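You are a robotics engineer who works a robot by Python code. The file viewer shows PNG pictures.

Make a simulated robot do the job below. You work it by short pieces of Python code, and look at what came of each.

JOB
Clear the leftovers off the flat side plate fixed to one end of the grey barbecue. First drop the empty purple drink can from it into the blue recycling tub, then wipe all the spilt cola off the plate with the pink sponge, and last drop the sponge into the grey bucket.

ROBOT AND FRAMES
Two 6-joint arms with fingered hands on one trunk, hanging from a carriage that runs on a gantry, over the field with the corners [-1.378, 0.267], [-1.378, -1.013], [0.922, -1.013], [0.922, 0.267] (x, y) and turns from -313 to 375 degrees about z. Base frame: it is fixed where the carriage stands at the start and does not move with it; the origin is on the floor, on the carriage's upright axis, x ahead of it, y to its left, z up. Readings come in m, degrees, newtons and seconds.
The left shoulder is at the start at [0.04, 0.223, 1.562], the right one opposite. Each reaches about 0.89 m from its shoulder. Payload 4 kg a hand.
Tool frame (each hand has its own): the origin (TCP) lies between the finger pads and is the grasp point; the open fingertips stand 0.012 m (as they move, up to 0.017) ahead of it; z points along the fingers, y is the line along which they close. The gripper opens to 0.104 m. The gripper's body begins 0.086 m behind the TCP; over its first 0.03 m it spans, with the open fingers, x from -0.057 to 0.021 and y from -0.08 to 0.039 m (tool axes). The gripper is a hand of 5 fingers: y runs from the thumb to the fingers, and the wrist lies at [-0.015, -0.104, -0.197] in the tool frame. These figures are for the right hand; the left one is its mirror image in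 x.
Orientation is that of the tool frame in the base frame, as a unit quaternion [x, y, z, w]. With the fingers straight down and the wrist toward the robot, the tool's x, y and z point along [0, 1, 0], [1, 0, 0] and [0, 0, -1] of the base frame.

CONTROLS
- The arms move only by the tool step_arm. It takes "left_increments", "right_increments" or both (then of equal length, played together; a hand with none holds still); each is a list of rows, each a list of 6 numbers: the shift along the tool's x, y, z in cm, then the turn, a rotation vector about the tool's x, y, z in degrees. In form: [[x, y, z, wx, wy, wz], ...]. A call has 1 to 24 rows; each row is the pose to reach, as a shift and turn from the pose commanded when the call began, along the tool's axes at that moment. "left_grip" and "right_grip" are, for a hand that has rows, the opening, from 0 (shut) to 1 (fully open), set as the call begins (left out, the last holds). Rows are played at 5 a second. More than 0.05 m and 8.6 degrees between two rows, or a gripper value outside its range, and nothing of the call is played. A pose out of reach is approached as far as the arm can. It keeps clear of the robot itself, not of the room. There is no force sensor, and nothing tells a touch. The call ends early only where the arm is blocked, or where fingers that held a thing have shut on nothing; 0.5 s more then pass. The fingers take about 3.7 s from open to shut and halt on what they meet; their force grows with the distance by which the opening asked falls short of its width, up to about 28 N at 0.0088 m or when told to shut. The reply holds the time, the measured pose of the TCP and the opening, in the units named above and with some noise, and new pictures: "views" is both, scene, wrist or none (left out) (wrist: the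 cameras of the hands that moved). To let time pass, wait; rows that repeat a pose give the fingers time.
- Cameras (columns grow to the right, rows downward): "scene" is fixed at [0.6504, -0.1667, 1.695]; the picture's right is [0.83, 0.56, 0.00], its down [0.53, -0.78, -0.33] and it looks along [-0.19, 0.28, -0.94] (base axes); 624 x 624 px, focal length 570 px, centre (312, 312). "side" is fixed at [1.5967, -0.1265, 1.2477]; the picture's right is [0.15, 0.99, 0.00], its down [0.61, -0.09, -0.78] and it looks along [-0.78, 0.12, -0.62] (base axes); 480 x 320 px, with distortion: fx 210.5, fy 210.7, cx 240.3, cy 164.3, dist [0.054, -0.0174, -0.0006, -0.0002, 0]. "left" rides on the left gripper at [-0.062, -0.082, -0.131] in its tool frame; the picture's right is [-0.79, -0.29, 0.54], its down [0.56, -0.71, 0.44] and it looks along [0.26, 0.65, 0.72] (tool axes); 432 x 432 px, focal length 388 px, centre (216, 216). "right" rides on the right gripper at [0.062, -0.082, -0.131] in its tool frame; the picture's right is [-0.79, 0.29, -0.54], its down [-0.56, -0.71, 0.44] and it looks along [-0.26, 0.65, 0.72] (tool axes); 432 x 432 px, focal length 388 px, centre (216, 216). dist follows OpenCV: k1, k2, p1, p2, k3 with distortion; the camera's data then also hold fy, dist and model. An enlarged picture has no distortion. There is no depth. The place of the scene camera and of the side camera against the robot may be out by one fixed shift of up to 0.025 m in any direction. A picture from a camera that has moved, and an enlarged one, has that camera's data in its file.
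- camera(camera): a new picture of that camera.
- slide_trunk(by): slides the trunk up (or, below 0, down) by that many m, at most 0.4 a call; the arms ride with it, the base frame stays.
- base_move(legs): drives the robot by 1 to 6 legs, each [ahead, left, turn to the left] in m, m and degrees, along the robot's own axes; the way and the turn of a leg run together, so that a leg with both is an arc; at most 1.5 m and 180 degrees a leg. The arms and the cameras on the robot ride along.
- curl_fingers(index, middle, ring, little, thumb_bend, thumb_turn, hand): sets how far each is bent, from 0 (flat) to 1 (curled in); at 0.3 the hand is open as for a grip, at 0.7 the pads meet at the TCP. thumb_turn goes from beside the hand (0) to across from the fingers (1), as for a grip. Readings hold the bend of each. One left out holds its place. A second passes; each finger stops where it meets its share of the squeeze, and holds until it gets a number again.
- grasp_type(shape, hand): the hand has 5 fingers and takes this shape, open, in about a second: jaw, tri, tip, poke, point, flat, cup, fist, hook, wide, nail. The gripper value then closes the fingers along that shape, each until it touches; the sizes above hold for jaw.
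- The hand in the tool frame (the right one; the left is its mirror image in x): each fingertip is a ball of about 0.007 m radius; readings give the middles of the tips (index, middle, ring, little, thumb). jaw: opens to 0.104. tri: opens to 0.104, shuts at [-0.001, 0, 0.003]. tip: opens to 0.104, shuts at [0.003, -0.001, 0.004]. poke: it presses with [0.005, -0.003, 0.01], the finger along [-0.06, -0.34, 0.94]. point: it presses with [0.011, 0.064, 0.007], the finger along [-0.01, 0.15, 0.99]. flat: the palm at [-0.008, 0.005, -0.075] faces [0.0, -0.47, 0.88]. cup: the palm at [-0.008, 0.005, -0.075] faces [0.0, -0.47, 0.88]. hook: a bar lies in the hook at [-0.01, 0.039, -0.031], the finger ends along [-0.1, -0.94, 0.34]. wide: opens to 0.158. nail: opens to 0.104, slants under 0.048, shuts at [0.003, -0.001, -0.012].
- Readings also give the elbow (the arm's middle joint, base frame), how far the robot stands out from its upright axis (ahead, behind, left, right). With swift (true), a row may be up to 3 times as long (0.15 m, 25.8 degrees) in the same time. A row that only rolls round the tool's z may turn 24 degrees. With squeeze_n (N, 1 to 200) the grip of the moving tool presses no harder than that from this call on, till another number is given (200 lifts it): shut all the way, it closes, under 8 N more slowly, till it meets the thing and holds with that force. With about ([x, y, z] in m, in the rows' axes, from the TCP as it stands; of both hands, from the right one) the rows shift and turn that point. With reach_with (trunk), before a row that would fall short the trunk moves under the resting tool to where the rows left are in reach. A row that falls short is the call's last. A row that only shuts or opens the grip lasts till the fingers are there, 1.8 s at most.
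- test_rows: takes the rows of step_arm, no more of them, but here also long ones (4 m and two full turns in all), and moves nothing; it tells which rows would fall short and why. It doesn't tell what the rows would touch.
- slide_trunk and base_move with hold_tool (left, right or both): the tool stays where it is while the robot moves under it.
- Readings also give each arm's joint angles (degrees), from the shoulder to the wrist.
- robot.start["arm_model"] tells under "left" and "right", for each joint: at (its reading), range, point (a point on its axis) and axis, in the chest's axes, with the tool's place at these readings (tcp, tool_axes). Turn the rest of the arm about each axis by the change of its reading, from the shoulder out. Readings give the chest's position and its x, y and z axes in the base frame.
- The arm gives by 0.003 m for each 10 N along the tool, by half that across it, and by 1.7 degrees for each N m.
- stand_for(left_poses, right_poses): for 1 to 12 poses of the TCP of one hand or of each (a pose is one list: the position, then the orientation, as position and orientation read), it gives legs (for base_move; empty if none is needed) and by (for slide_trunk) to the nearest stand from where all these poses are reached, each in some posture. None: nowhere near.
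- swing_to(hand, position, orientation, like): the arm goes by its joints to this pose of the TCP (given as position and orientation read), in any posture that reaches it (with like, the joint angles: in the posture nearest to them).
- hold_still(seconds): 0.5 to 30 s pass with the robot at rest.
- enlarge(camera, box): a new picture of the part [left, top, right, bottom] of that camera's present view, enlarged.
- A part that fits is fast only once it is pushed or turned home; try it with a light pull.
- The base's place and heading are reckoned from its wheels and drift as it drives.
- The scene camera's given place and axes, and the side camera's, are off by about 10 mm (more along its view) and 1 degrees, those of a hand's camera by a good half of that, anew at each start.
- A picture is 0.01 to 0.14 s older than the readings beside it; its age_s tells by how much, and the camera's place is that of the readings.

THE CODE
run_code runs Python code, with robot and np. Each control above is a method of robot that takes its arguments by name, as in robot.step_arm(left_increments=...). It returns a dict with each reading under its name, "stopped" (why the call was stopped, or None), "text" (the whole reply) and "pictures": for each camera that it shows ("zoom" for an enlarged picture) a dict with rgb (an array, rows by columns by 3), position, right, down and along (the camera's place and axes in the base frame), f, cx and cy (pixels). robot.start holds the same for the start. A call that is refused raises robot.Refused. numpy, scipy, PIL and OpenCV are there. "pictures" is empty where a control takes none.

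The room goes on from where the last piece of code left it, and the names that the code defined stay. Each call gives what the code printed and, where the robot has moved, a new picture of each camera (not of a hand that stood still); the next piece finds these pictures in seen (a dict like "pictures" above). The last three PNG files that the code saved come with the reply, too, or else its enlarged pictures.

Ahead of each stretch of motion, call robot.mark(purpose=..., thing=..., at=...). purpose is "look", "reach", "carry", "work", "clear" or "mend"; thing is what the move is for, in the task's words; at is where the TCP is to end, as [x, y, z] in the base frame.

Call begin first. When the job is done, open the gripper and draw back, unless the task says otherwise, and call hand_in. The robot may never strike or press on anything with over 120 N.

Request:
begin()

```text
The code runs in /workdir/runs/start0.
t: 0.0
left_position: [0.4955, 0.3932, 1.0191]
left_orientation: [0.708, 0.707, 0.001, 0.0]
left_opening: 0.1034
left_shape: jaw
left_bend: [0.3, 0.3, 0.3, 0.3, 0.3, 0.98]
left_fingertips: [[-0.0108, 0.0575, 0.0027], [0.01, 0.0591, 0.0044], [0.0299, 0.0591, 0.0008], [0.0551, 0.0552, -0.0185], [-0.0007, -0.0588, 0.0014]]
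left_joint angles: [2.3, 18.9, 0.0, 89.0, 19.2, -54.4, -0.4]
left_elbow: [0.0817, 0.3351, 1.2397]
right_position: [0.5876, -0.0538, 0.9458]
right_orientation: [0.708, 0.706, -0.002, 0.003]
right_opening: 0.1038
right_shape: jaw
right_bend: [0.3, 0.3, 0.3, 0.3, 0.3, 0.98]
right_fingertips: [[0.0111, 0.0578, 0.0025], [-0.0103, 0.0595, 0.0033], [-0.0317, 0.0582, -0.0003], [-0.0549, 0.055, -0.0178], [-0.0003, -0.0594, 0.0019]]
right_joint angles: [23.8, -9.6, 0.0, 49.8, 163.9, 37.4, -169.3]
right_elbow: [0.205, -0.1667, 1.2625]
trunk travel left (down, up): [-0.735, 0.065]
robot x, y, heading: [-0.002, 0.0015, -0.1]
stands out: [0.663, 0.094, 0.456, 0.287]
chest position: [0.0003, 0.0002, 1.5625]
chest axes: [[1.0, 0.0, 0.0], [0.0, 1.0, 0.0], [0.0, 0.0, 1.0]]
at 0 s; pictures: scene, right, left, side
```

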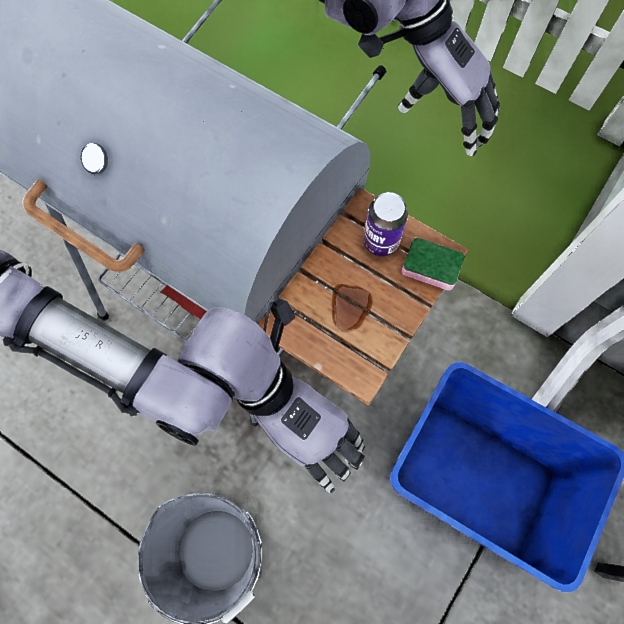

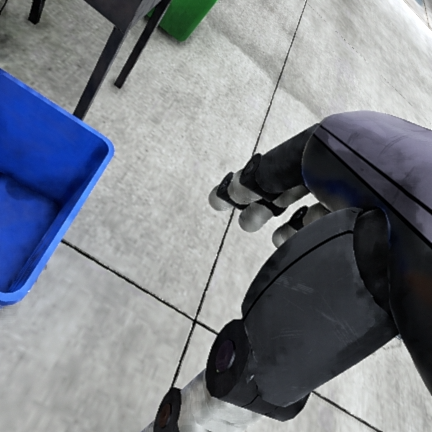

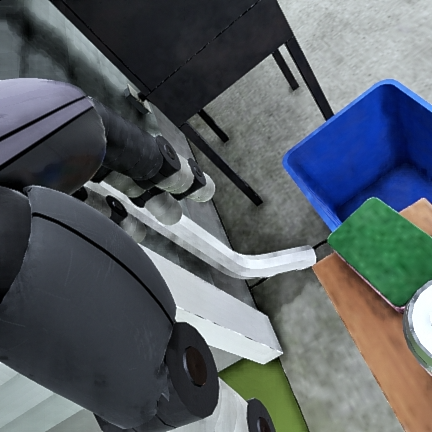

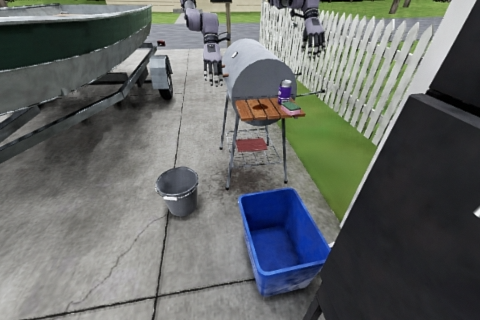

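```python
import json
from PIL import Image
S=robot.start
print({k:v for k,v in S.items() if k not in('pictures','text')})
for k,p in S['pictures'].items():
    print(k,{a:b for a,b in p.items() if a!='rgb'})
z1=robot.enlarge(camera='scene',box=[270,170,500,400])
z2=robot.enlarge(camera='side',box=[230,60,315,145])
z3=robot.enlarge(camera='scene',box=[355,180,475,300])
for z in (z1,z2,z3): print({a:b for a,b in z['pictures']['zoom'].items() if a!='rgb'}, z['pictures']['zoom']['rgb'].shape)
```

```text
{'stopped': None, 't': 0.0, 'left_position': [0.4955, 0.3932, 1.0191], 'left_orientation': [0.708, 0.707, 0.001, 0.0], 'left_opening': 0.1034, 'left_shape': 'jaw', 'left_bend': [0.3, 0.3, 0.3, 0.3, 0.3, 0.98], 'left_fingertips': [[-0.0108, 0.0575, 0.0027], [0.01, 0.0591, 0.0044], [0.0299, 0.0591, 0.0008], [0.0551, 0.0552, -0.0185], [-0.0007, -0.0588, 0.0014]], 'left_joint angles': [2.3, 18.9, 0.0, 89.0, 19.2, -54.4, -0.4], 'left_elbow': [0.0817, 0.3351, 1.2397], 'right_position': [0.5876, -0.0538, 0.9458], 'right_orientation': [0.708, 0.706, -0.002, 0.003], 'right_opening': 0.1038, 'right_shape': 'jaw', 'right_bend': [0.3, 0.3, 0.3, 0.3, 0.3, 0.98], 'right_fingertips': [[0.0111, 0.0578, 0.0025], [-0.0103, 0.0595, 0.0033], [-0.0317, 0.0582, -0.0003], [-0.0549, 0.055, -0.0178], [-0.0003, -0.0594, 0.0019]], 'right_joint angles': [23.8, -9.6, 0.0, 49.8, 163.9, 37.4, -169.3], 'right_elbow': [0.205, -0.1667, 1.2625], 'trunk travel left (down, up)': [-0.735, 0.065], 'robot x, y, heading': [-0.002, 0.0015, -0.1], 'stands out': [0.663, 0.094, 0.456, 0.287], 'chest position': [0.0003, 0.0002, 1.5625], 'chest axes': [[1.0, 0.0, 0.0], [0.0, 1.0, 0.0], [0.0, 0.0, 1.0]], 'arm_model': {'left': {'at': [2.28, 18.94, 0.0, 89.03, 19.16, -54.36, -0.39], 'range': [[-66.0, 170.0], [-23.0, 147.0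], [0.0, 0.0], [2.0, 144.0], [-164.0, 164.0], [-115.0, 115.0], [-172.0, 172.0]], 'point': [[0.04, 0.1523, 0.0], [0.04, 0.223, 0.0], [0.0439, 0.2565, -0.0976], [0.0832, 0.3347, -0.324], [0.1826, 0.345, -0.3503], [0.3923, 0.4088, -0.3456], [0.4254, 0.4088, -0.3895]], 'axis': [[0.0, -1.0, 0.0], [0.9992, 0.0, 0.0398], [0.0, 0.0, 0.0], [0.0129, -0.9459, -0.3243], [-0.9997, -0.0055, -0.0238], [0.0054, -1.0, 0.0041], [-0.6018, 0.0, 0.7986]], 'slides': [False, False, False, False, False, False, False], 'tcp': [0.4967, 0.3938, -0.5428], 'tool_axes': [[0.0, 1.0, 0.0], [1.0, 0.0, 0.0], [0.0, 0.0, -1.0]]}, 'right': {'at': [23.78, -9.57, 0.0, 49.77, 163.86, 37.39, -169.29], 'range': [[-66.0, 170.0], [-23.0, 147.0], [0.0, 0.0], [2.0, 144.0], [-164.0, 164.0], [-115.0, 115.0], [-172.0, 172.0]], 'point': [[0.04, -0.1524, 0.0], [0.04, -0.223, 0.0], [0.081, -0.2058, -0.0931], [0.2045, -0.1658, -0.2983], [0.2903, -0.1513, -0.3542], [0.4819, -0.0673, -0.4193], [0.5151, -0.0677, -0.4632]], 'axis': [[0.0, -1.0, 0.0], [-0.9151, 0.0, -0.4032], [0.0, 0.0, 0.0], [0.067, -0.9861, -0.1521], [0.9554, 0.1074, -0.275], [-0.1443, 0.9825, -0.1178], [0.6028, -0.0071, -0.7979]], 'slides': [False, False, False, False, False, False, False], 'tcp': [0.5866, -0.0539, -0.6166], 'tool_axes': [[0.0041, 1.0, -0.0058], [1.0, -0.0041, 0.0012], [0.0012, -0.0058, -1.0]]}}}
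scene {'position': array([ 0.6504, -0.1667,  1.695 ]), 'right': array([0.8278, 0.5611, 0.    ]), 'down': array([ 0.529 , -0.7804, -0.3334]), 'along': array([-0.1871,  0.276 , -0.9428]), 'f': 569.9, 'cx': 312.0, 'cy': 312.0, 'age_s': 0.104}
right {'position': array([0.5046, 0.0086, 1.0765]), 'right': array([ 0.2854, -0.7861,  0.5482]), 'down': array([-0.7078, -0.5586, -0.4325]), 'along': array([ 0.6463, -0.2646, -0.7158]), 'f': 388.5, 'cx': 216.0, 'cy': 216.0, 'age_s': 0.045}
left {'position': array([0.4147, 0.3313, 1.1504]), 'right': array([-0.2879, -0.7882, -0.544 ]), 'down': array([-0.7064,  0.5584, -0.435 ]), 'along': array([ 0.6466,  0.259 , -0.7175]), 'f': 388.5, 'cx': 216.0, 'cy': 216.0, 'age_s': 0.024}
side {'position': array([ 1.5967, -0.1265,  1.2477]), 'right': array([0.1494, 0.9888, 0.    ]), 'down': array([ 0.6127, -0.0926, -0.7849]), 'along': array([-0.7761,  0.1173, -0.6196]), 'f': 210.5, 'cx': 240.3, 'cy': 164.3, 'fy': 210.7, 'dist': array([ 0.054 , -0.0174, -0.0006, -0.0002,  0.    ]), 'model': 'radial', 'age_s': 0.067}
{'position': array([ 0.6504, -0.1667,  1.695 ]), 'right': array([0.8278, 0.5611, 0.    ]), 'down': array([ 0.529 , -0.7804, -0.3334]), 'along': array([-0.1871,  0.276 , -0.9428]), 'f': 1546.1, 'cx': 113.9, 'cy': 385.3, 'age_s': 0.104} (624, 624, 3)
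{'position': array([ 1.5967, -0.1265,  1.2477]), 'right': array([0.1494, 0.9888, 0.    ]), 'down': array([ 0.6127, -0.0926, -0.7849]), 'along': array([-0.7761,  0.1173, -0.6196]), 'f': 804.6, 'cx': 117.7, 'cy': 393.1, 'age_s': 0.067} (320, 480, 3)
{'position': array([ 0.6504, -0.1667,  1.695 ]), 'right': array([0.8278, 0.5611, 0.    ]), 'down': array([ 0.529 , -0.7804, -0.3334]), 'along': array([-0.1871,  0.276 , -0.9428]), 'f': 2963.4, 'cx': -223.6, 'cy': 686.4, 'age_s': 0.104} (624, 624, 3)
at 0 s; pictures: 002_zoom.png, 003_zoom.png, 004_zoom.png
```

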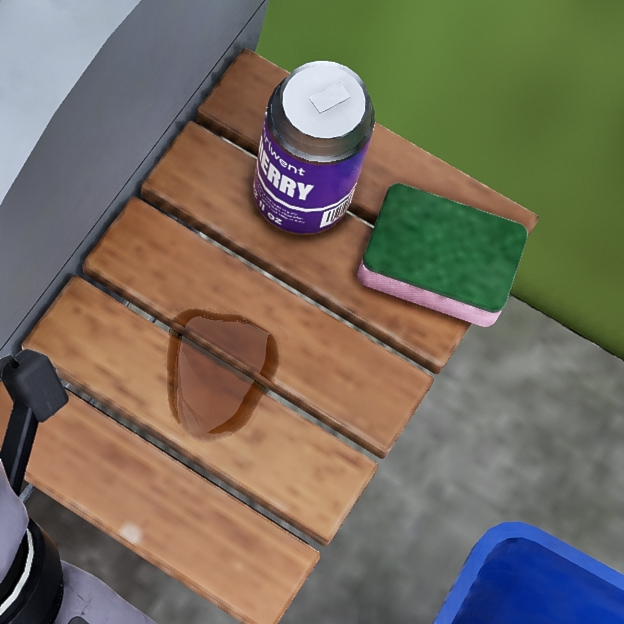

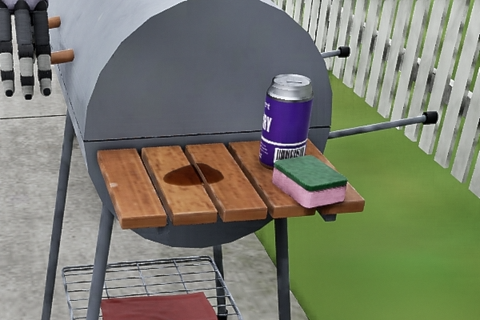

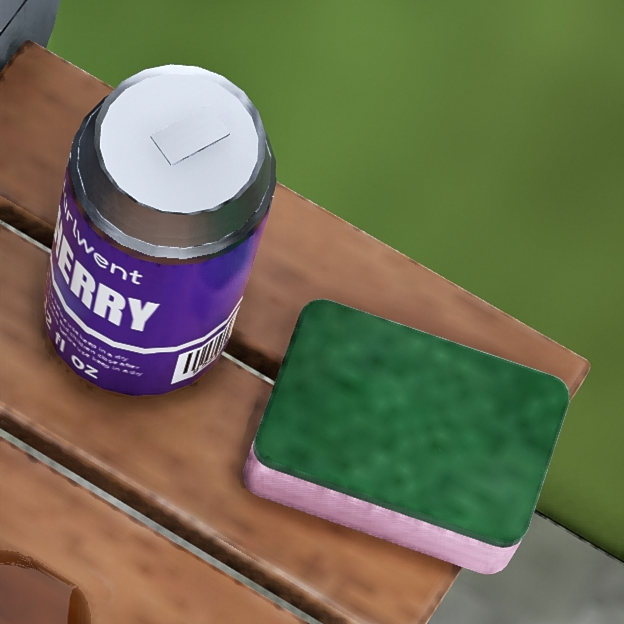

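```python
import cv2
from scipy.spatial.transform import Rotation as Rot
np.set_printoptions(precision=4,suppress=True)
def ray(p,u,v):
    if 'dist' in p and p.get('dist') is not None:
        K=np.array([[p['f'],0,p['cx']],[0,p['fy'],p['cy']],[0,0,1]])
        x,y=cv2.undistortPoints(np.array([[[u,v]]],float),K,np.array(p['dist']))[0,0]
    else:
        x=(u-p['cx'])/p['f'];y=(v-p['cy'])/p['f']
    d=np.array(p['along'])+x*np.array(p['right'])+y*np.array(p['down'])
    return np.array(p['position']),d/np.linalg.norm(d)
def tri(*obs):
    A=np.zeros((3,3));b=np.zeros(3);rs=[]
    for p,u,v in obs:
        o,d=ray(p,u,v);M=np.eye(3)-np.outer(d,d);A+=M;b+=M@o;rs.append((o,M))
    X=np.linalg.solve(A,b)
    return X,[round(float(np.linalg.norm(M@(X-o))),4) for o,M in rs]
def onz(p,u,v,z):
    o,d=ray(p,u,v);return o+d*(z-o[2])/d[2]
def proj(p,X):
    d=np.array(X)-np.array(p['position']);z=d@p['along']
    x=d@p['right']/z;y=d@p['down']/z
    if 'dist' in p:
        k1,k2,p1,p2,k3=p['dist'];r2=x*x+y*y;s=1+k1*r2+k2*r2*r2
        return np.array([p['cx']+p['f']*(x*s+2*p1*x*y+p2*(r2+2*x*x)),p['cy']+p['fy']*(y*s+p1*(r2+2*y*y)+2*p2*x*y)])
    return np.array([p['cx']+p['f']*x,p['cy']+p['f']*y])
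Z1,Z2,Z3=[z['pictures']['zoom'] for z in (z1,z2,z3)]
Z4=robot.enlarge(camera='left',box=[272,170,432,330])['pictures']['zoom']
Z5=robot.enlarge(camera='side',box=[232,76,312,130])['pictures']['zoom']
Z6=robot.enlarge(camera='side',box=[170,0,350,120])['pictures']['zoom']
```

```text
at 0 s; pictures: 005_zoom.png, 006_zoom.png, 007_zoom.png
```

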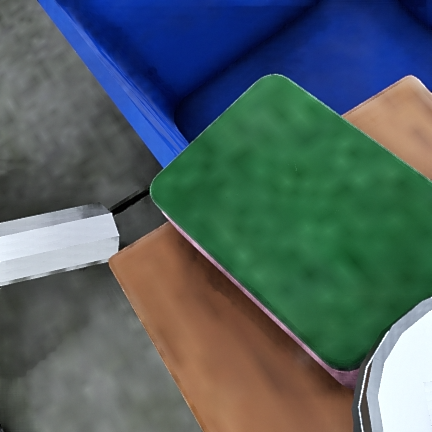

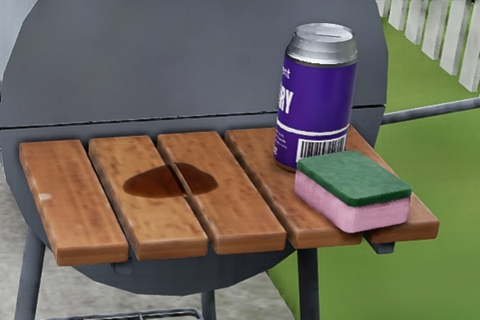

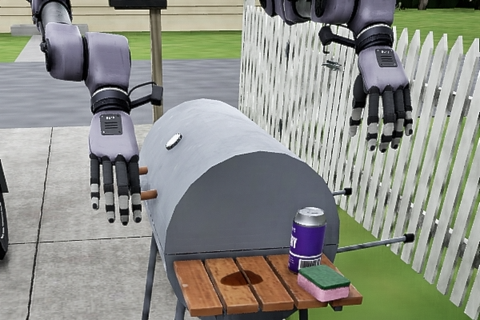

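```python
Z7=robot.enlarge(camera='scene',box=[390,50,510,170])['pictures']['zoom']
Z8=robot.enlarge(camera='scene',box=[270,390,390,510])['pictures']['zoom']
Z9=robot.enlarge(camera='side',box=[140,155,350,300])['pictures']['zoom']
```

```text
at 0 s; pictures: 008_zoom.png, 009_zoom.png, 010_zoom.png
```

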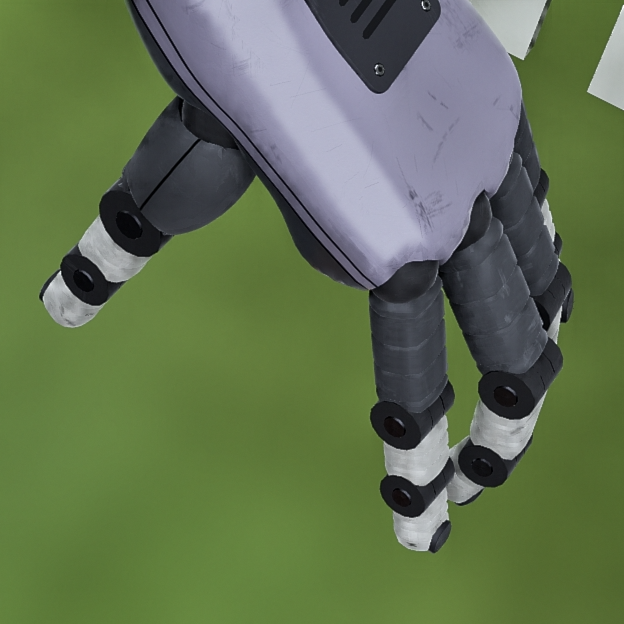

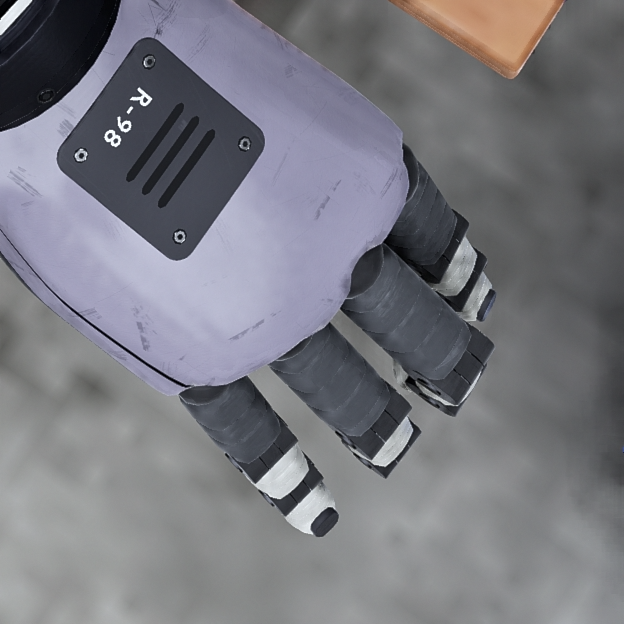

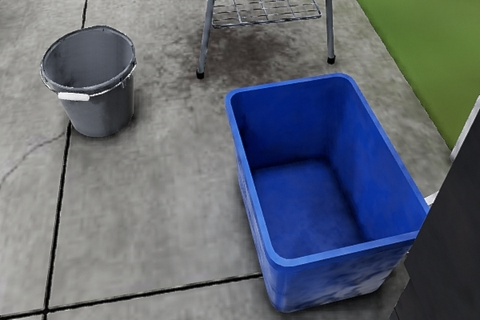

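```python
def pose(r,h): return np.array(r[h+'_position']),Rot.from_quat(r[h+'_orientation'])
def tips(r,h):
    p,R=pose(r,h);return p+R.apply(np.array(r[h+'_fingertips']))
for h,Z in(('left',Z7),('right',Z8)):
    print(h)
    for t in tips(S,h): print(t,proj(Z,t),proj(Z6,t),proj(S['pictures'][h],t))
P=S['pictures']
print('plate far corner',tri((Z3,590,362),(Z4,109,261),(Z5,439,222)),tri((Z3,590,362),(Z4,109,261)),tri((Z3,590,362),(Z5,439,222)),tri((Z4,109,261),(Z5,439,222)))
print('slat4 corner',tri((Z1,438,369),(Z4,412,74),(Z5,298,233)),tri((Z1,438,369),(Z4,412,74)))
print('near corner',tri((Z8,512,76),(Z5,56,250)))
print('can top',tri((Z3,180,139),(Z5,324,32)))
print('slat2 back corner',tri((Z1,76,276),(Z5,148,137)))
print('slat3 back corner',tri((Z1,135,197),(Z5,216,132)))
print('tub corner', tri((P['scene'],455,363),(P['left'],283,158),(Z9,350,73)))
print('tub corner', tri((P['scene'],391,483),(P['left'],387,79),(Z9,226,92),(P['right'],15,305)))
print('tub corner', tri((P['scene'],573,590),(Z9,276,265),(P['right'],114,145)))
```

```text
left
[0.553  0.3823 1.0165] [426.9542 433.3985] [382.8812 149.1285] [201.9851 194.6236]
[0.5546 0.4031 1.0148] [467.0697 387.6097] [394.1077 149.959 ] [172.4643 216.4765]
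[0.5546 0.423  1.0184] [505.3494 329.5265] [405.1074 147.3605] [140.1582 234.1629]
[0.5508 0.4482 1.0378] [557.2383 212.7937] [420.0896 134.4657] [ 79.3345 251.4563]
[0.4367 0.3926 1.0176] [ 81.485  210.9094] [363.147  134.7858] [270.5247 452.8753]
right
[ 0.6454 -0.0429  0.9433] [478.82   197.4397] [152.039  219.1422] [230.8525 190.1277]
[ 0.6471 -0.0643  0.9427] [438.0244 273.4418] [139.1668 220.4966] [262.1117 211.7992]
[ 0.6457 -0.0857  0.9464] [387.4519 341.7643] [125.9246 218.5359] [295.932  232.7873]
[ 0.6424 -0.1087  0.9641] [327.1097 408.9577] [110.7565 207.4493] [351.4317 248.1855]
[ 0.5282 -0.0539  0.9438] [ 71.089  -25.3256] [139.4195 198.2861] [164.4157 447.724 ]
plate far corner (array([0.6238, 0.3748, 0.7616]), [0.0124, 0.015, 0.0095]) (array([0.6349, 0.3899, 0.727 ]), [0.0062, 0.0062]) (array([0.6326, 0.3596, 0.7721]), [0.0012, 0.0012]) (array([0.6148, 0.3799, 0.7653]), [0.0096, 0.0096])
slat4 corner (array([0.6254, 0.2429, 0.759 ]), [0.0102, 0.0127, 0.0092]) (array([0.6336, 0.2482, 0.7323]), [0.004, 0.004])
near corner (array([0.6327, 0.0232, 0.7707]), [0.0, 0.0])
can top (array([0.4943, 0.2847, 0.8952]), [0.0006, 0.0006])
slat2 back corner (array([0.405 , 0.151 , 0.7733]), [0.0005, 0.0005])
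slat3 back corner (array([0.4053, 0.2197, 0.7745]), [0.0, 0.0])
tub corner (array([0.8429, 0.2894, 0.5444]), [0.1189, 0.1252, 0.0713])
tub corner (array([0.8128, 0.0246, 0.496 ]), [0.0821, 0.199, 0.079, 0.1249])
tub corner (array([1.1983, 0.0331, 0.3156]), [0.0164, 0.0102, 0.0202])
at 0 s; pictures: none, as the robot has not moved
```

```python
def zoom(cam,box,name=None,scale=1):
    Z=robot.enlarge(camera=cam,box=box)['pictures']['zoom']
    if scale!=1:
        Z=dict(Z);Z['rgb']=cv2.resize(Z['rgb'],None,fx=scale,fy=scale,interpolation=cv2.INTER_CUBIC)
        Z['f']*=scale;Z['cx']*=scale;Z['cy']*=scale
    if name: Image.fromarray(Z['rgb']).save(name)
    return Z
ZA=zoom('side',[185,48,245,88],'a.png',2)
ZB=zoom('side',[285,24,345,64],'b.png',2)
ZC=zoom('side',[232,76,312,130],'c.png',2)
```

```text
at 0 s; pictures: a.png, b.png, c.png
```

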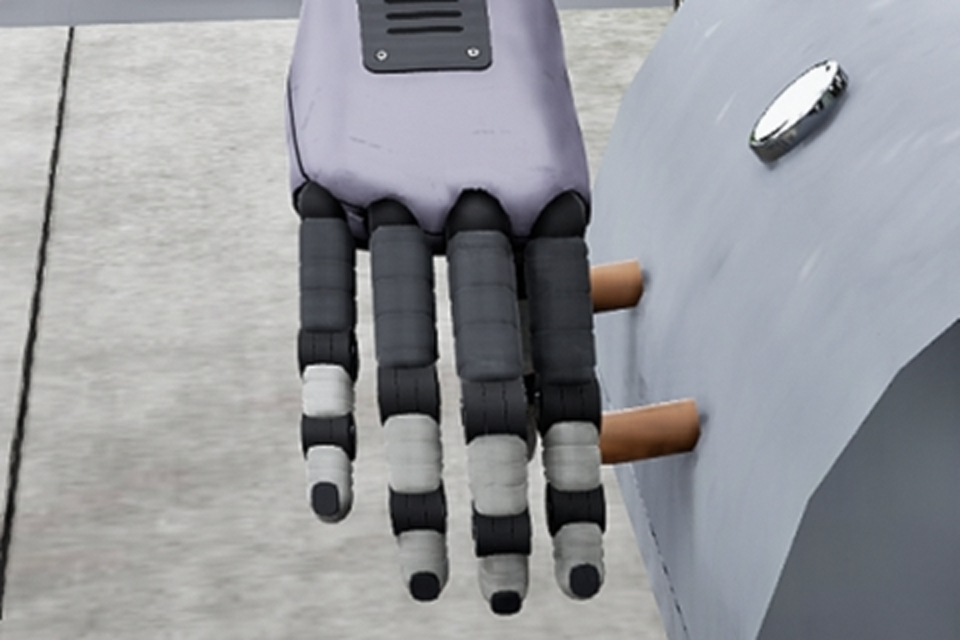

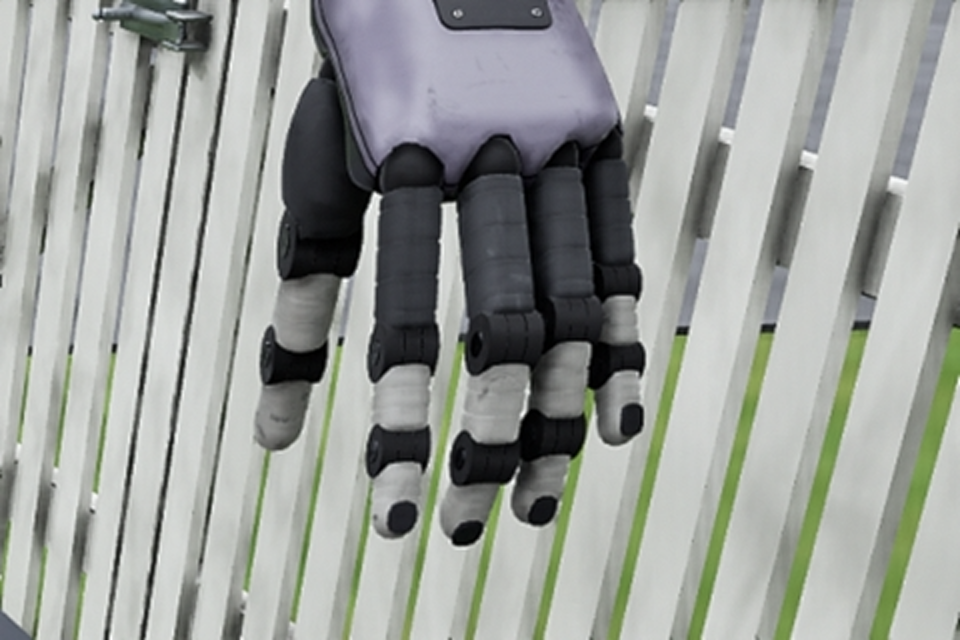

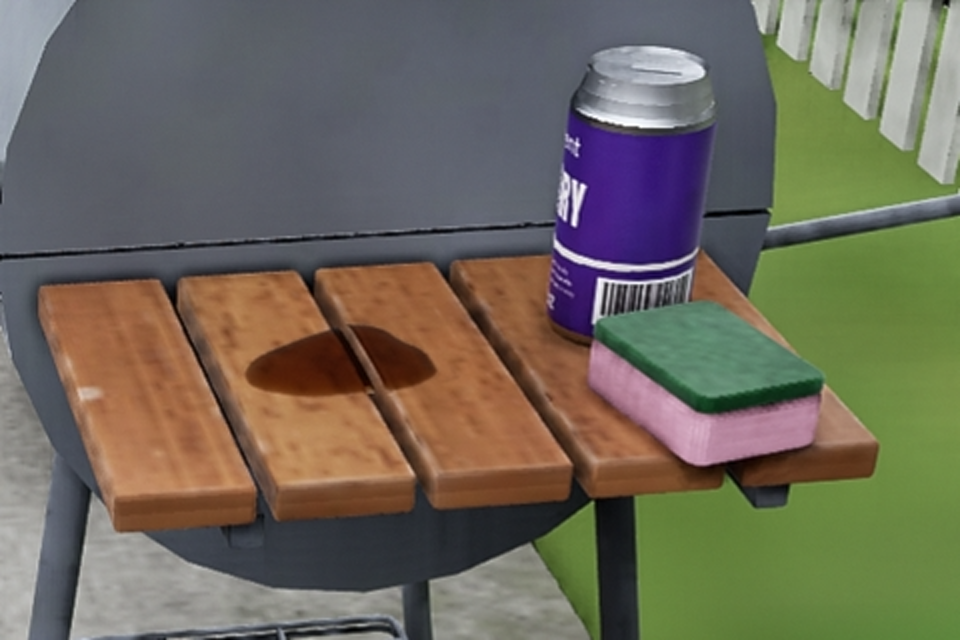

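```python
ZD=zoom('left',[100,130,244,274],'a.png',2)
ZE=zoom('right',[190,140,334,284],'b.png',2)
ZF=zoom('scene',[374,350,624,600],'c.png',1)
```

```text
at 0 s; pictures: a.png, b.png, c.png
```

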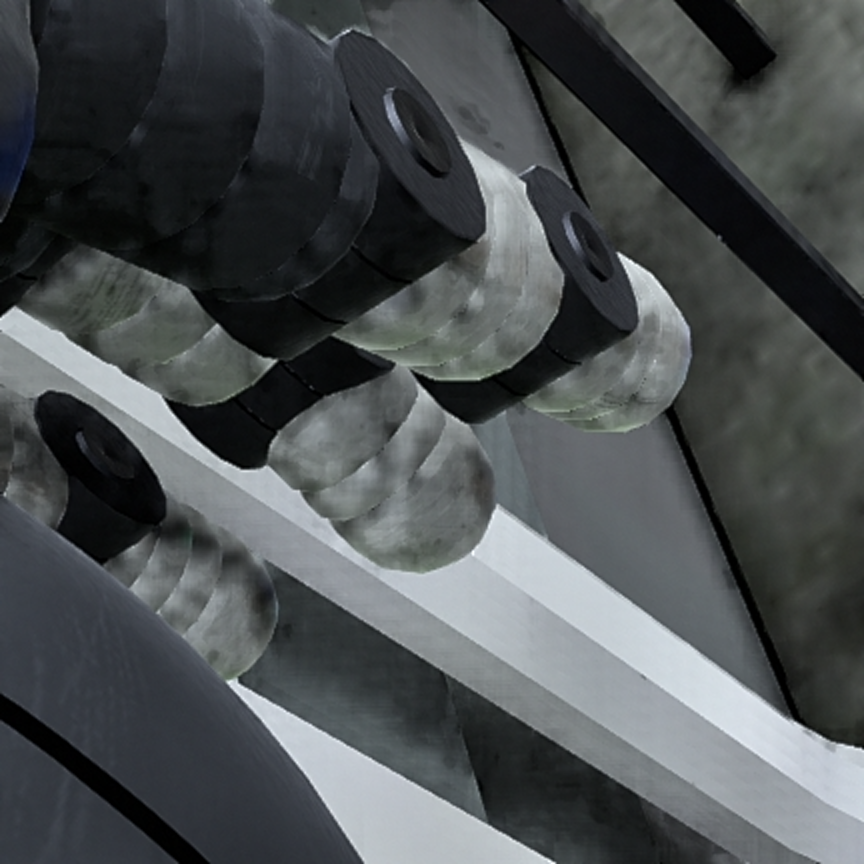

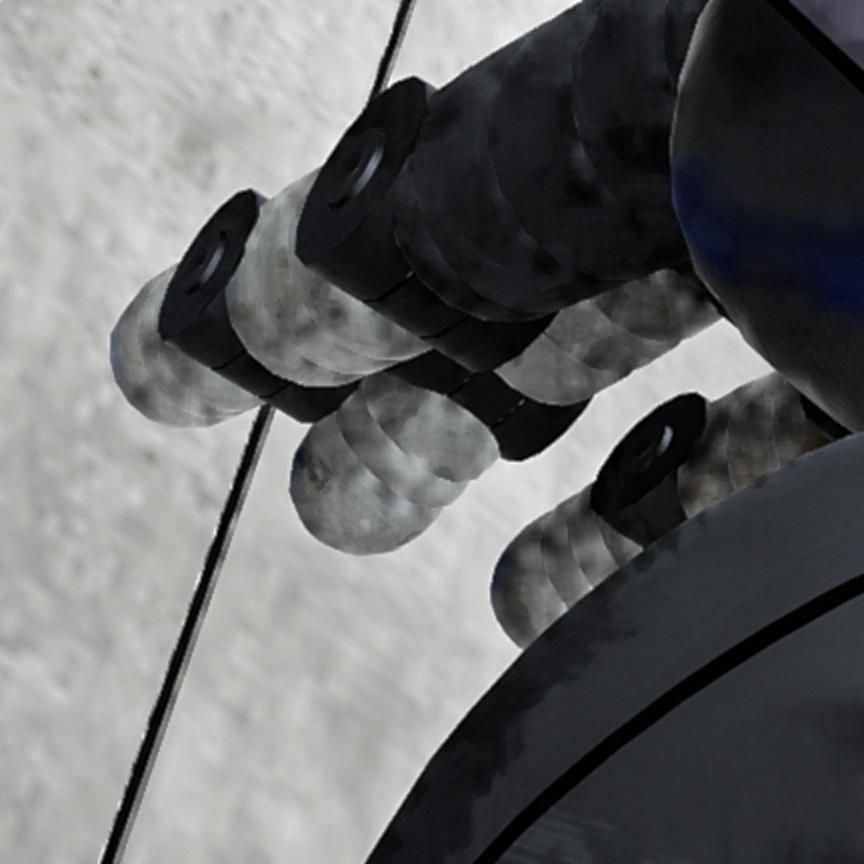

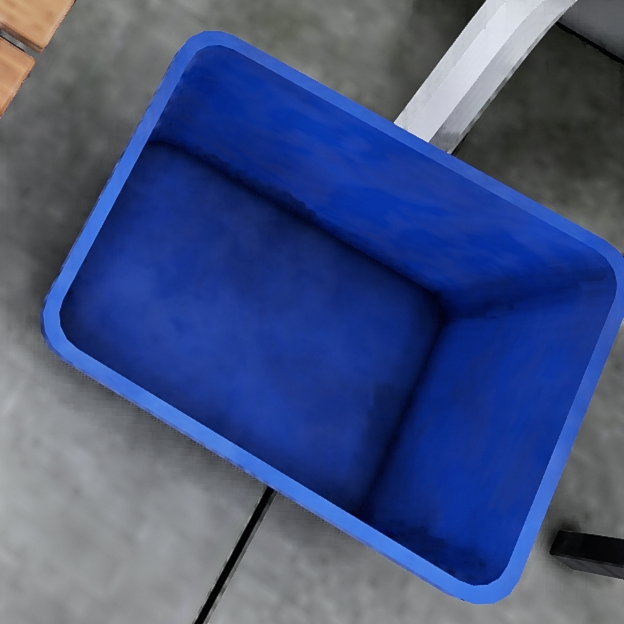

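```python
from scipy.optimize import least_squares
TL,TR=tips(S,'left'),tips(S,'right')
cams=['scene','side','left','right']
def corr(p,cam,x):
    i=cams.index(cam);d=x[3+6*i:9+6*i]
    M=np.array([p['right'],p['down'],p['along']]).T
    q=dict(p);M2=M@Rot.from_rotvec(d[3:]).as_matrix()
    q['position']=np.array(p['position'])+M@d[:3]+(x[:3] if i<2 else 0)
    q['right'],q['down'],q['along']=M2.T
    return q
known=[('scene',Z7,TL[0],419,524),('scene',Z7,TL[4],69,301),('scene',Z8,TR[3],313,511),('scene',Z8,TR[0],470,298)]
known+=[('side',ZA,TR[i],*uv) for i,uv in enumerate([(579,574),(503,587),(423,574),(329,498)])]
known+=[('side',ZB,TL[i],*uv) for i,uv in enumerate([(395,513),(463,520),(535,503),(618,422),(277,426)])]
known+=[('left',ZD,TL[i],*uv) for i,uv in enumerate([(612,352),(416,493),(203,606)])]
known+=[('right',ZE,TR[i],*uv) for i,uv in enumerate([(188,349),(367,478),(566,585)])]
pts={'far':[('scene',Z3,590,361),('left',Z4,109,261),('side',ZC,877,441)],
's4':[('scene',Z1,441,364),('left',Z4,412,74),('side',ZC,594,462)],
'near':[('scene',Z8,514,66),('side',ZC,112,498)],
'cantop':[('scene',Z3,180,139),('side',ZC,648,65)],
's2b':[('scene',Z1,76,276),('side',ZC,296,270)],
's3b':[('scene',Z1,135,197),('side',ZC,433,263)],
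'tubA':[('scene',ZF,500,600),('left',P['left'],387,79),('right',P['right'],113,144),('side',Z9,277,263)],
'tubB':[('scene',ZF,44,335),('right',P['right'],15,304),('side',Z9,228,93)],
'tubC':[('scene',ZF,203,33),('side',Z9,349,75)],
'crack':[('right',P['right'],194,320),('side',Z9,47,310)],
}
def BA():
    names=list(pts)
    x0=np.r_[np.zeros(27),np.concatenate([tri(*[(p,u,v) for c,p,u,v in pts[n]])[0] for n in names])]
    def res(x):
        r=list(x[:3]/0.015)
        for i in range(4):
            s=1 if i<2 else .55
            r+=list(x[3+6*i:9+6*i]/(s*np.array([.006,.006,.01,.012,.012,.012])))
        for c,p,X,u,v in known:
            q=corr(p,c,x);dist=np.linalg.norm(X-q['position'])
            r+=list((proj(q,X)-[u,v])/q['f']*dist/0.0012)
        XX={n:x[27+3*j:30+3*j] for j,n in enumerate(names)}
        for n,X in XX.items():
            for c,p,u,v in pts[n]:
                q=corr(p,c,x);dist=np.linalg.norm(X-q['position'])
                r+=list((proj(q,X)-[u,v])/q['f']*dist/(0.004 if n[:3] in('tub','cra') else 0.0012))
        r.append(XX['crack'][2]/0.003)
        zs=np.array([XX[n][2] for n in('far','s4','near','s2b','s3b')]);r+=list((zs-zs.mean())/0.001)
        return np.array(r)
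    s=least_squares(res,x0,x_scale=0.01)
    C=np.linalg.inv(s.jac.T@s.jac);sd=np.sqrt(np.diag(C))
    print('cost',s.cost,len(s.fun),'max',np.abs(s.fun).max());print(s.x[:3]);print(s.x[3:27].reshape(4,6))
    for j,n in enumerate(names):print(n,s.x[27+3*j:30+3*j],sd[27+3*j:30+3*j])
    return s.x[:27]
CX=BA()
def C(p,cam):return corr(p,cam,CX)
```

```text
cost 14.82784906513338 121 max 1.4855248169032695
[-0.005   0.016   0.0019]
[[ 0.0016  0.0005 -0.0021  0.0115 -0.005   0.0005]
 [ 0.0019 -0.0016  0.0067 -0.004   0.005   0.0042]
 [ 0.0006  0.0017  0.0063 -0.0025  0.0018 -0.    ]
 [ 0.0033 -0.003  -0.0022  0.0028  0.0098  0.0019]]
far [0.6181 0.3897 0.7644] [0.0013 0.0011 0.0011]
s4 [0.6181 0.2603 0.7645] [0.0013 0.001  0.0011]
near [0.6184 0.0498 0.7642] [0.0015 0.001  0.0012]
cantop [0.4788 0.3146 0.8867] [0.0015 0.0012 0.0014]
s2b [0.387  0.1794 0.7647] [0.0018 0.0013 0.0013]
s3b [0.3869 0.2497 0.7644] [0.0019 0.0013 0.0013]
tubA [1.1903 0.0467 0.3322] [0.0034 0.0025 0.0047]
tubB [0.7467 0.0161 0.3291] [0.0033 0.0026 0.0056]
tubC [0.73   0.3534 0.3261] [0.0045 0.0042 0.0071]
crack [ 1.069  -0.4676 -0.    ] [0.0047 0.0033 0.0029]
at 0 s; pictures: none, as the robot has not moved
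```

```python
ZP=0.7645
c1,c3,c4,cC=C(Z1,'scene'),C(Z3,'scene'),C(Z4,'left'),C(ZC,'side')
def green(Z,seed):
    a=Z['rgb'].astype(int);m=((a[...,1]>a[...,0]*1.35)&(a[...,1]>a[...,2]*1.15)&(a[...,2]>a[...,0]*0.85)).astype(np.uint8)
    m=cv2.morphologyEx(m,cv2.MORPH_OPEN,np.ones((3,3)))
    n,l=cv2.connectedComponents(m);m=(l==l[seed[1],seed[0]]).astype(np.uint8)
    return max(cv2.findContours(m,cv2.RETR_EXTERNAL,cv2.CHAIN_APPROX_NONE)[0],key=len)[:,0]
for z in(0.795,0.80,0.805):
  for Z,seed in((c3,(410,420)),(c4,(300,200)),(cC,(700,350))):
    c=green(Z,seed);W=np.array([onz(Z,u+.5,v+.5,z) for u,v in c])[:,:2]
    print(z,np.round(np.hstack(cv2.minAreaRect((W*1000).astype(np.float32))),1))
pud=np.array([onz(c1,u,v,ZP) for u,v in[(178,313),(195,308),(240,315),(273,335),(279,360),(262,398),(240,429),(205,440),(180,428),(168,395),(168,345)]])
print(pud, pud.min(0),pud.max(0))
print([onz(cC,u,v,ZP) for u,v in[(246,373),(300,396),(400,389),(437,368),(360,325)]])
print('white spot',onz(c1,131,533,ZP),onz(cC,88,393,ZP))
sc,sd_=C(P['scene'],'scene'),C(P['side'],'side');c9=C(Z9,'side');c6=C(Z6,'side')
print('bucket',tri((sc,200,559),(c9,88,58)))
for z in(.24,.26,.28):print(z,[onz(sc,u,v,z) for u,v in[(139,558),(200,493),(259,558)]])
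print('drum end', [ (lambda o,d:o+d*(0.38-o[0])/d[0])(*ray(c6,u,v)) for u,v in[(165,254),(175,205),(205,170),(250,153),(300,168),(330,200),(339,243)]])
print('tub',[onz(C(ZF,'scene'),u,v,.33) for u,v in[(207,45),(58,330),(492,586),(616,272)]])
```

```text
0.795 [580.9 318.7  94.4  66.5  12.9]
0.795 [580.4 320.1  96.3  64.5  13. ]
0.795 [585.3 319.1 104.   71.1  13.2]
0.8 [581.2 316.1  93.9  66.1  12.9]
0.8 [578.1 320.2  94.9  63.6  13. ]
0.8 [596.4 314.3 102.9  70.3  13.2]
0.805 [581.6 313.5  93.4  65.7  12.9]
0.805 [575.7 320.4  93.5  62.7  13. ]
0.805 [607.4 309.6 101.7  69.5  13.2]
[[0.4575 0.1952 0.7645]
 [0.4648 0.2044 0.7645]
 [0.4919 0.2167 0.7645]
 [0.5173 0.2169 0.7645]
 [0.5298 0.2043 0.7645]
 [0.5346 0.1761 0.7645]
 [0.5342 0.1505 0.7645]
 [0.5198 0.1318 0.7645]
 [0.5022 0.1296 0.7645]
 [0.4836 0.144  0.7645]
 [0.4645 0.1727 0.7645]] [0.4575 0.1296 0.7645] [0.5346 0.2169 0.7645]
[array([0.5037, 0.1301, 0.7645]), array([0.5323, 0.1492, 0.7645]), array([0.532 , 0.1959, 0.7645]), array([0.512 , 0.2186, 0.7645]), array([0.4577, 0.1951, 0.7645])]
white spot [0.5149 0.055  0.7645] [0.514  0.0547 0.7645]
bucket (array([ 0.4731, -0.3696,  0.2595]), [0.0, 0.0])
0.24 [array([ 0.3504, -0.4518,  0.24  ]), array([ 0.3791, -0.2556,  0.24  ]), array([ 0.5844, -0.2927,  0.24  ])]
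0.26 [array([ 0.3544, -0.4477,  0.26  ]), array([ 0.3827, -0.2542,  0.26  ]), array([ 0.5852, -0.2907,  0.26  ])]
0.28 [array([ 0.3585, -0.4436,  0.28  ]), array([ 0.3864, -0.2527,  0.28  ]), array([ 0.5861, -0.2888,  0.28  ])]
drum end [array([0.38  , 0.0315, 0.7793]), array([0.38  , 0.0551, 0.8819]), array([0.38  , 0.1171, 0.9474]), array([0.38  , 0.2082, 0.9757]), array([0.38  , 0.3163, 0.9436]), array([0.38  , 0.3919, 0.8765]), array([0.38  , 0.4287, 0.7809])]
tub [array([0.7385, 0.3393, 0.33  ]), array([0.7573, 0.0252, 0.33  ]), array([1.1806, 0.0542, 0.33  ]), array([1.1611, 0.3624, 0.33  ])]
at 0 s; pictures: none, as the robot has not moved
```

```python
AM=S['arm_model'];J=[0,1,3,4,5,6]
def fk(h,q):
    m=AM[h];R=np.eye(3);t=np.zeros(3);P_=[]
    for i in range(7):
        p=np.array(m['point'][i]);P_.append(R@p+t)
        a=np.array(m['axis'][i])
        if np.linalg.norm(a)<.5:continue
        Ri=Rot.from_rotvec(a/np.linalg.norm(a)*np.radians(q[i]-m['at'][i])).as_matrix()
        t=t+R@(p-Ri@p);R=R@Ri
    return R@np.array(m['tcp'])+t,R@np.array(m['tool_axes']).T,np.array(P_)
def ik(h,p,Rt,chest,q0):
    # chest=(x,y,z,heading)
    Rc=Rot.from_euler('z',chest[3],degrees=True).as_matrix();pl=Rc.T@(np.array(p)-chest[:3]);Rl=Rc.T@Rt.as_matrix()
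    rg=np.array(AM[h]['range'])[J]
    def f(x):
        q=np.zeros(7);q[J]=x;a,b,_=fk(h,q)
        return np.r_[(a-pl),0.2*Rot.from_matrix(b@Rl.T).as_rotvec()]
    s=least_squares(f,np.clip(np.array(q0)[J],rg[:,0]+.01,rg[:,1]-.01),bounds=(rg[:,0],rg[:,1]))
    q=np.zeros(7);q[J]=s.x
    return q,np.linalg.norm(s.fun),(Rc@fk(h,q)[2].T).T+chest[:3]
R0=Rot.from_matrix(np.array([[0,1,0],[1,0,0],[0,0,-1.]]))
def RY(yaw,tilt=0): return Rot.from_euler('z',yaw,degrees=True)*R0*Rot.from_euler('x',tilt,degrees=True)
qL=S['left_joint angles'];qR=S['right_joint angles']
for yaw in(-77,-60,-45,-30,0,30):
    q,e,Pj=ik('left',[.479,.3146,.86],RY(yaw),np.array([0,0,1.5625,0]),qL);print('can',yaw,q.round(0),round(e,4),Pj[3],Pj[5],Pj[6])
for ch in([0,0,1.5625,0],[.2,0,1.5625,0],[.3,0,1.45,0],[.45,0,1.5625,0],[.45,0,1.45,0],[.55,0,1.5625,0]):
  for p,y in(([.581,.32,.787],-77),([.496,.27,.787],-90),([.496,.09,.787],-90)):
    q,e,Pj=ik('left',p,RY(y),np.array(ch),qL);print('sp',ch,p,q.round(0),round(e,4),Pj[3],Pj[5])
zoom('side',[240,0,480,320],'a.png',2);zoom('scene',[200,100,400,340],'b.png');ZG=zoom('side',[185,0,335,100],'c.png',2)
```

```text
can -77 [  35.   13.    0.   19.   54.  -61. -114.] 0.0194 [0.2564 0.3001 1.3045] [0.4504 0.4069 1.0716] [0.4605 0.3768 1.0267]
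can -60 [  33.   14.    0.   20.   60.  -54. -103.] 0.004 [0.2486 0.3039 1.2994] [0.436  0.4096 1.0601] [0.4531 0.3815 1.0161]
can -45 [ 21.  13.   0.  42.  55. -49. -80.] 0.0 [0.1858 0.3002 1.259 ] [0.4158 0.399  1.0572] [0.4392 0.3756 1.0133]
can -30 [ 14.  11.   0.  52.  46. -41. -59.] 0.0 [0.1496 0.2891 1.2417] [0.3961 0.3798 1.0572] [0.4248 0.3632 1.0133]
can 0 [  8.   5.   0.  55.   9. -26.  -6.] 0.0 [0.1181 0.251  1.2272] [0.3746 0.3296 1.0572] [0.4077 0.3296 1.0133]
can 30 [  9.   0.   0.  46. -40. -27.  62.] 0.0 [0.1234 0.2257 1.2273] [0.3811 0.2754 1.0572] [0.4098 0.2919 1.0133]
sp [0, 0, 1.5625, 0] [0.581, 0.32, 0.787] [  35.    9.    0.   19.   51.  -43. -114.] 0.114 [0.2608 0.2754 1.3021] [0.4575 0.3628 1.0636]
sp [0, 0, 1.5625, 0] [0.496, 0.27, 0.787] [  32.    6.    0.   18.   47.  -52. -122.] 0.0732 [0.2488 0.2611 1.29  ] [0.4359 0.3383 1.0408]
sp [0, 0, 1.5625, 0] [0.496, 0.09, 0.787] [  33.   -8.    0.   17.   39.  -44. -113.] 0.0661 [0.2492 0.178  1.2913] [0.4397 0.1847 1.0339]
sp [0.2, 0, 1.5625, 0] [0.581, 0.32, 0.787] [  24.   14.    0.   20.   61.  -55. -123.] 0.0231 [0.4053 0.3039 1.2702] [0.5536 0.4084 1.0044]
sp [0.2, 0, 1.5625, 0] [0.496, 0.27, 0.787] [  10.   10.    0.   39.   54.  -65. -123.] 0.0 [0.3308 0.2856 1.2351] [0.511  0.3744 0.9842]
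sp [0.2, 0, 1.5625, 0] [0.496, 0.09, 0.787] [   5.   -8.    0.   48.   35.  -58. -109.] 0.0 [0.3016 0.1775 1.2257] [0.511  0.1944 0.9842]
sp [0.3, 0, 1.45, 0] [0.581, 0.32, 0.787] [-13.  23.   0.  87.  62. -70. -91.] 0.0 [0.2958 0.3582 1.1352] [0.5721 0.4251 0.9842]
sp [0.3, 0, 1.45, 0] [0.496, 0.27, 0.787] [-24.  18.   0.  98.  55. -75. -98.] 0.0 [0.2329 0.3286 1.139 ] [0.511  0.3744 0.9842]
sp [0.3, 0, 1.45, 0] [0.496, 0.09, 0.787] [ -24.  -14.    0.   99.   25.  -79. -101.] 0.0 [0.233  0.1416 1.1318] [0.511  0.1944 0.9842]
sp [0.45, 0, 1.5625, 0] [0.581, 0.32, 0.787] [ -20.   19.    0.   66.   72.  -56. -118.] 0.0 [0.4077 0.3371 1.247 ] [0.5721 0.4251 0.9842]
sp [0.45, 0, 1.5625, 0] [0.496, 0.27, 0.787] [ -29.   14.    0.   73.   62.  -58. -125.] 0.0 [0.3532 0.305  1.2561] [0.511  0.3744 0.9842]
sp [0.45, 0, 1.5625, 0] [0.496, 0.09, 0.787] [ -31.   -9.    0.   76.   37.  -54. -119.] 0.0 [0.3425 0.1675 1.2551] [0.511  0.1944 0.9842]
sp [0.45, 0, 1.45, 0] [0.581, 0.32, 0.787] [-38.  29.   0. 100.  69. -57. -94.] 0.0 [0.3298 0.39   1.1936] [0.5721 0.4251 0.9842]
sp [0.45, 0, 1.45, 0] [0.496, 0.27, 0.787] [ -46.   21.    0.  106.   60.  -62. -105.] 0.0 [0.2792 0.3458 1.2055] [0.511  0.3744 0.9842]
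sp [0.45, 0, 1.45, 0] [0.496, 0.09, 0.787] [ -45.  -15.    0.  107.   27.  -70. -112.] 0.0 [0.2776 0.1323 1.1932] [0.511  0.1944 0.9842]
sp [0.55, 0, 1.5625, 0] [0.581, 0.32, 0.787] [ -31.   21.    0.   68.   79.  -51. -126.] 0.0 [0.4493 0.3441 1.2712] [0.5721 0.4251 0.9842]
sp [0.55, 0, 1.5625, 0] [0.496, 0.27, 0.787] [ -38.   14.    0.   72.   69.  -52. -135.] 0.0 [0.4073 0.3081 1.282 ] [0.511  0.3744 0.9842]
sp [0.55, 0, 1.5625, 0] [0.496, 0.09, 0.787] [ -40.   -9.    0.   75.   43.  -48. -128.] 0.0 [0.3948 0.1714 1.2822] [0.511  0.1944 0.9842]
at 0 s; pictures: a.png, b.png, c.png
```

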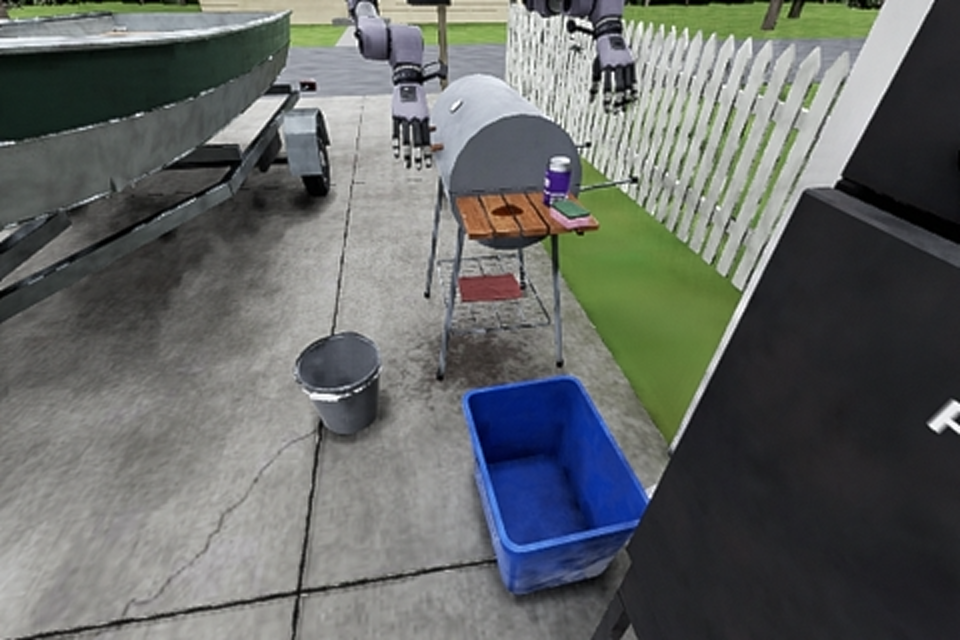

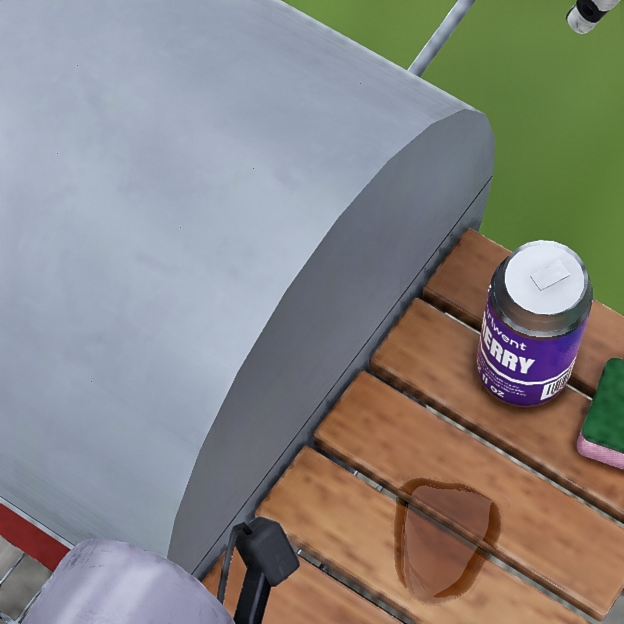

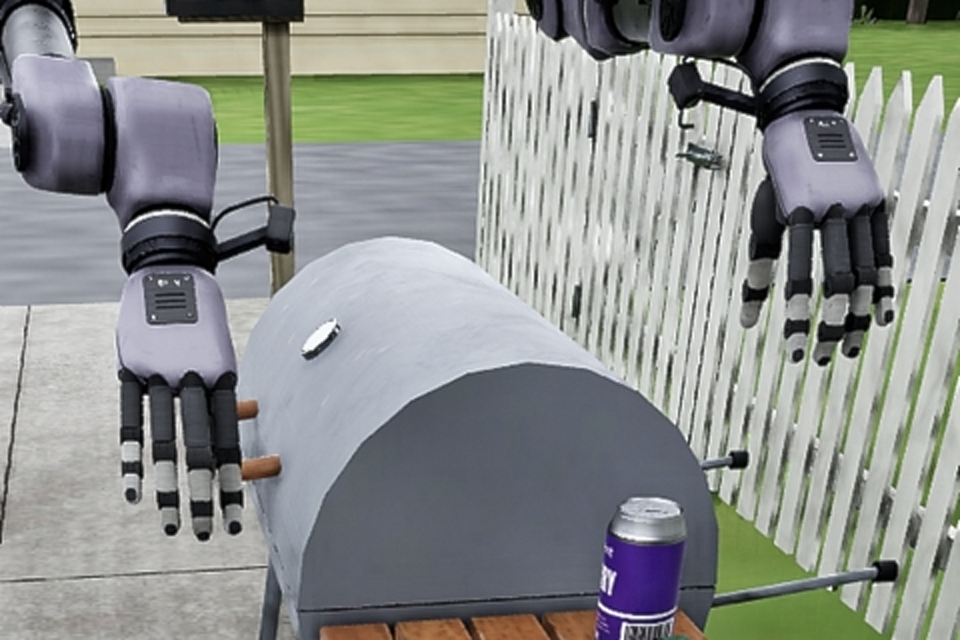

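```python
def links(h,q):
    m=AM[h];R=np.eye(3);t=np.zeros(3);L=[]
    for i in range(7):
        p=np.array(m['point'][i]);a=np.array(m['axis'][i])
        L.append((R@p+t,R@a))
        if np.linalg.norm(a)<.5:continue
        Ri=Rot.from_rotvec(a/np.linalg.norm(a)*np.radians(q[i]-m['at'][i])).as_matrix()
        t=t+R@(p-Ri@p);R=R@Ri
    return L,R@np.array(m['tcp'])+t,R@np.array(m['tool_axes']).T
def spheres(h,q,chest):
    L,p,R=links(h,q);s=1 if h=='right' else -1;o=[]
    sh,el,w,wa=L[1][0],L[3][0],L[5][0],L[5][1]*(-s)
    for a in np.linspace(0,1,5):o.append(('upper',sh+(el-sh)*a,.065))
    for a in np.linspace(0.15,.85,6):o.append(('fore',el+(w-el)*a+wa*0.05*a*a,.05))
    o+=[('house',w+wa*.08,.057),('house',w+wa*.04,.055),('wrist',w,.055)]
    ha=-L[6][1]*(-s)
    for a in(.05,.085):o.append(('roll',w+ha*a,.042))
    T=lambda v:p+R@(np.array(v)*[s,1,1])
    o+=[('cam',T([.064,-.088,-.138]),.023),('cam',T([.04,-.07,-.135]),.02)]
    o+=[('palm',T([-.017,-.015,-.095]),.04),('palm',T([-.0,.025,-.08]),.025),('palm',T([-.037,.025,-.08]),.025),('thumb',T([0,-.035,-.055]),.022),('thumb',T([0,-.05,-.025]),.013)]
    Rc=Rot.from_euler('z',chest[3],degrees=True).as_matrix()
    return [(n,Rc@c+np.array(chest[:3]),r) for n,c,r in o]
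ch0=np.array([0,0,1.5625,0])
cG=C(ZG,'side')
ZH=zoom('scene',[200,100,400,340]);cH=C(ZH,'scene')
print('seam far',tri((cH,491,177),(cG,716,589)),'top',tri((cH,335,222),(cG,520,363)))
def overlay(Z,name):
    im=Z['rgb'].copy()
    for h,q in(('left',qL),('right',qR)):
        for n,c,r in spheres(h,q,ch0):
            d=(c-Z['position'])@Z['along']
            if d>.1:
                u=proj(Z,c);cv2.circle(im,(int(u[0]),int(u[1])),int(r/d*Z['f']),(255,0,0),1)
    for a in np.radians(np.arange(0,181,5)):
        u=proj(Z,[.38,.222+.2*np.cos(a),.778+.2*np.sin(a)]);cv2.circle(im,(int(u[0]),int(u[1])),2,(255,255,0),-1)
    Image.fromarray(im).save(name)
overlay(cG,'a.png');overlay(sc,'b.png');overlay(cH,'c.png')
cl,cr=C(P['left'],'left'),C(P['right'],'right')
print('cabinet feet',onz(cl,258,203,0),onz(cl,295,88,0),onz(cl,222,139,0),onz(cr,119,86,0),onz(sc,597,568,0))
print('wall corner',onz(sc,514,313,0),onz(cl,281,355,0))
```

```text
seam far (array([0.379 , 0.4287, 0.775 ]), [0.0002, 0.0002]) top (array([0.3816, 0.2236, 0.9797]), [0.0021, 0.0021])
cabinet feet [1.3719 0.5658 0.    ] [1.7815 0.1915 0.    ] [1.8085 0.5763 0.    ] [1.7665 0.1805 0.    ] [1.3492 0.181  0.    ]
wall corner [0.8221 0.7156 0.    ] [0.8238 0.7207 0.    ]
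at 0 s; pictures: a.png, b.png, c.png
```

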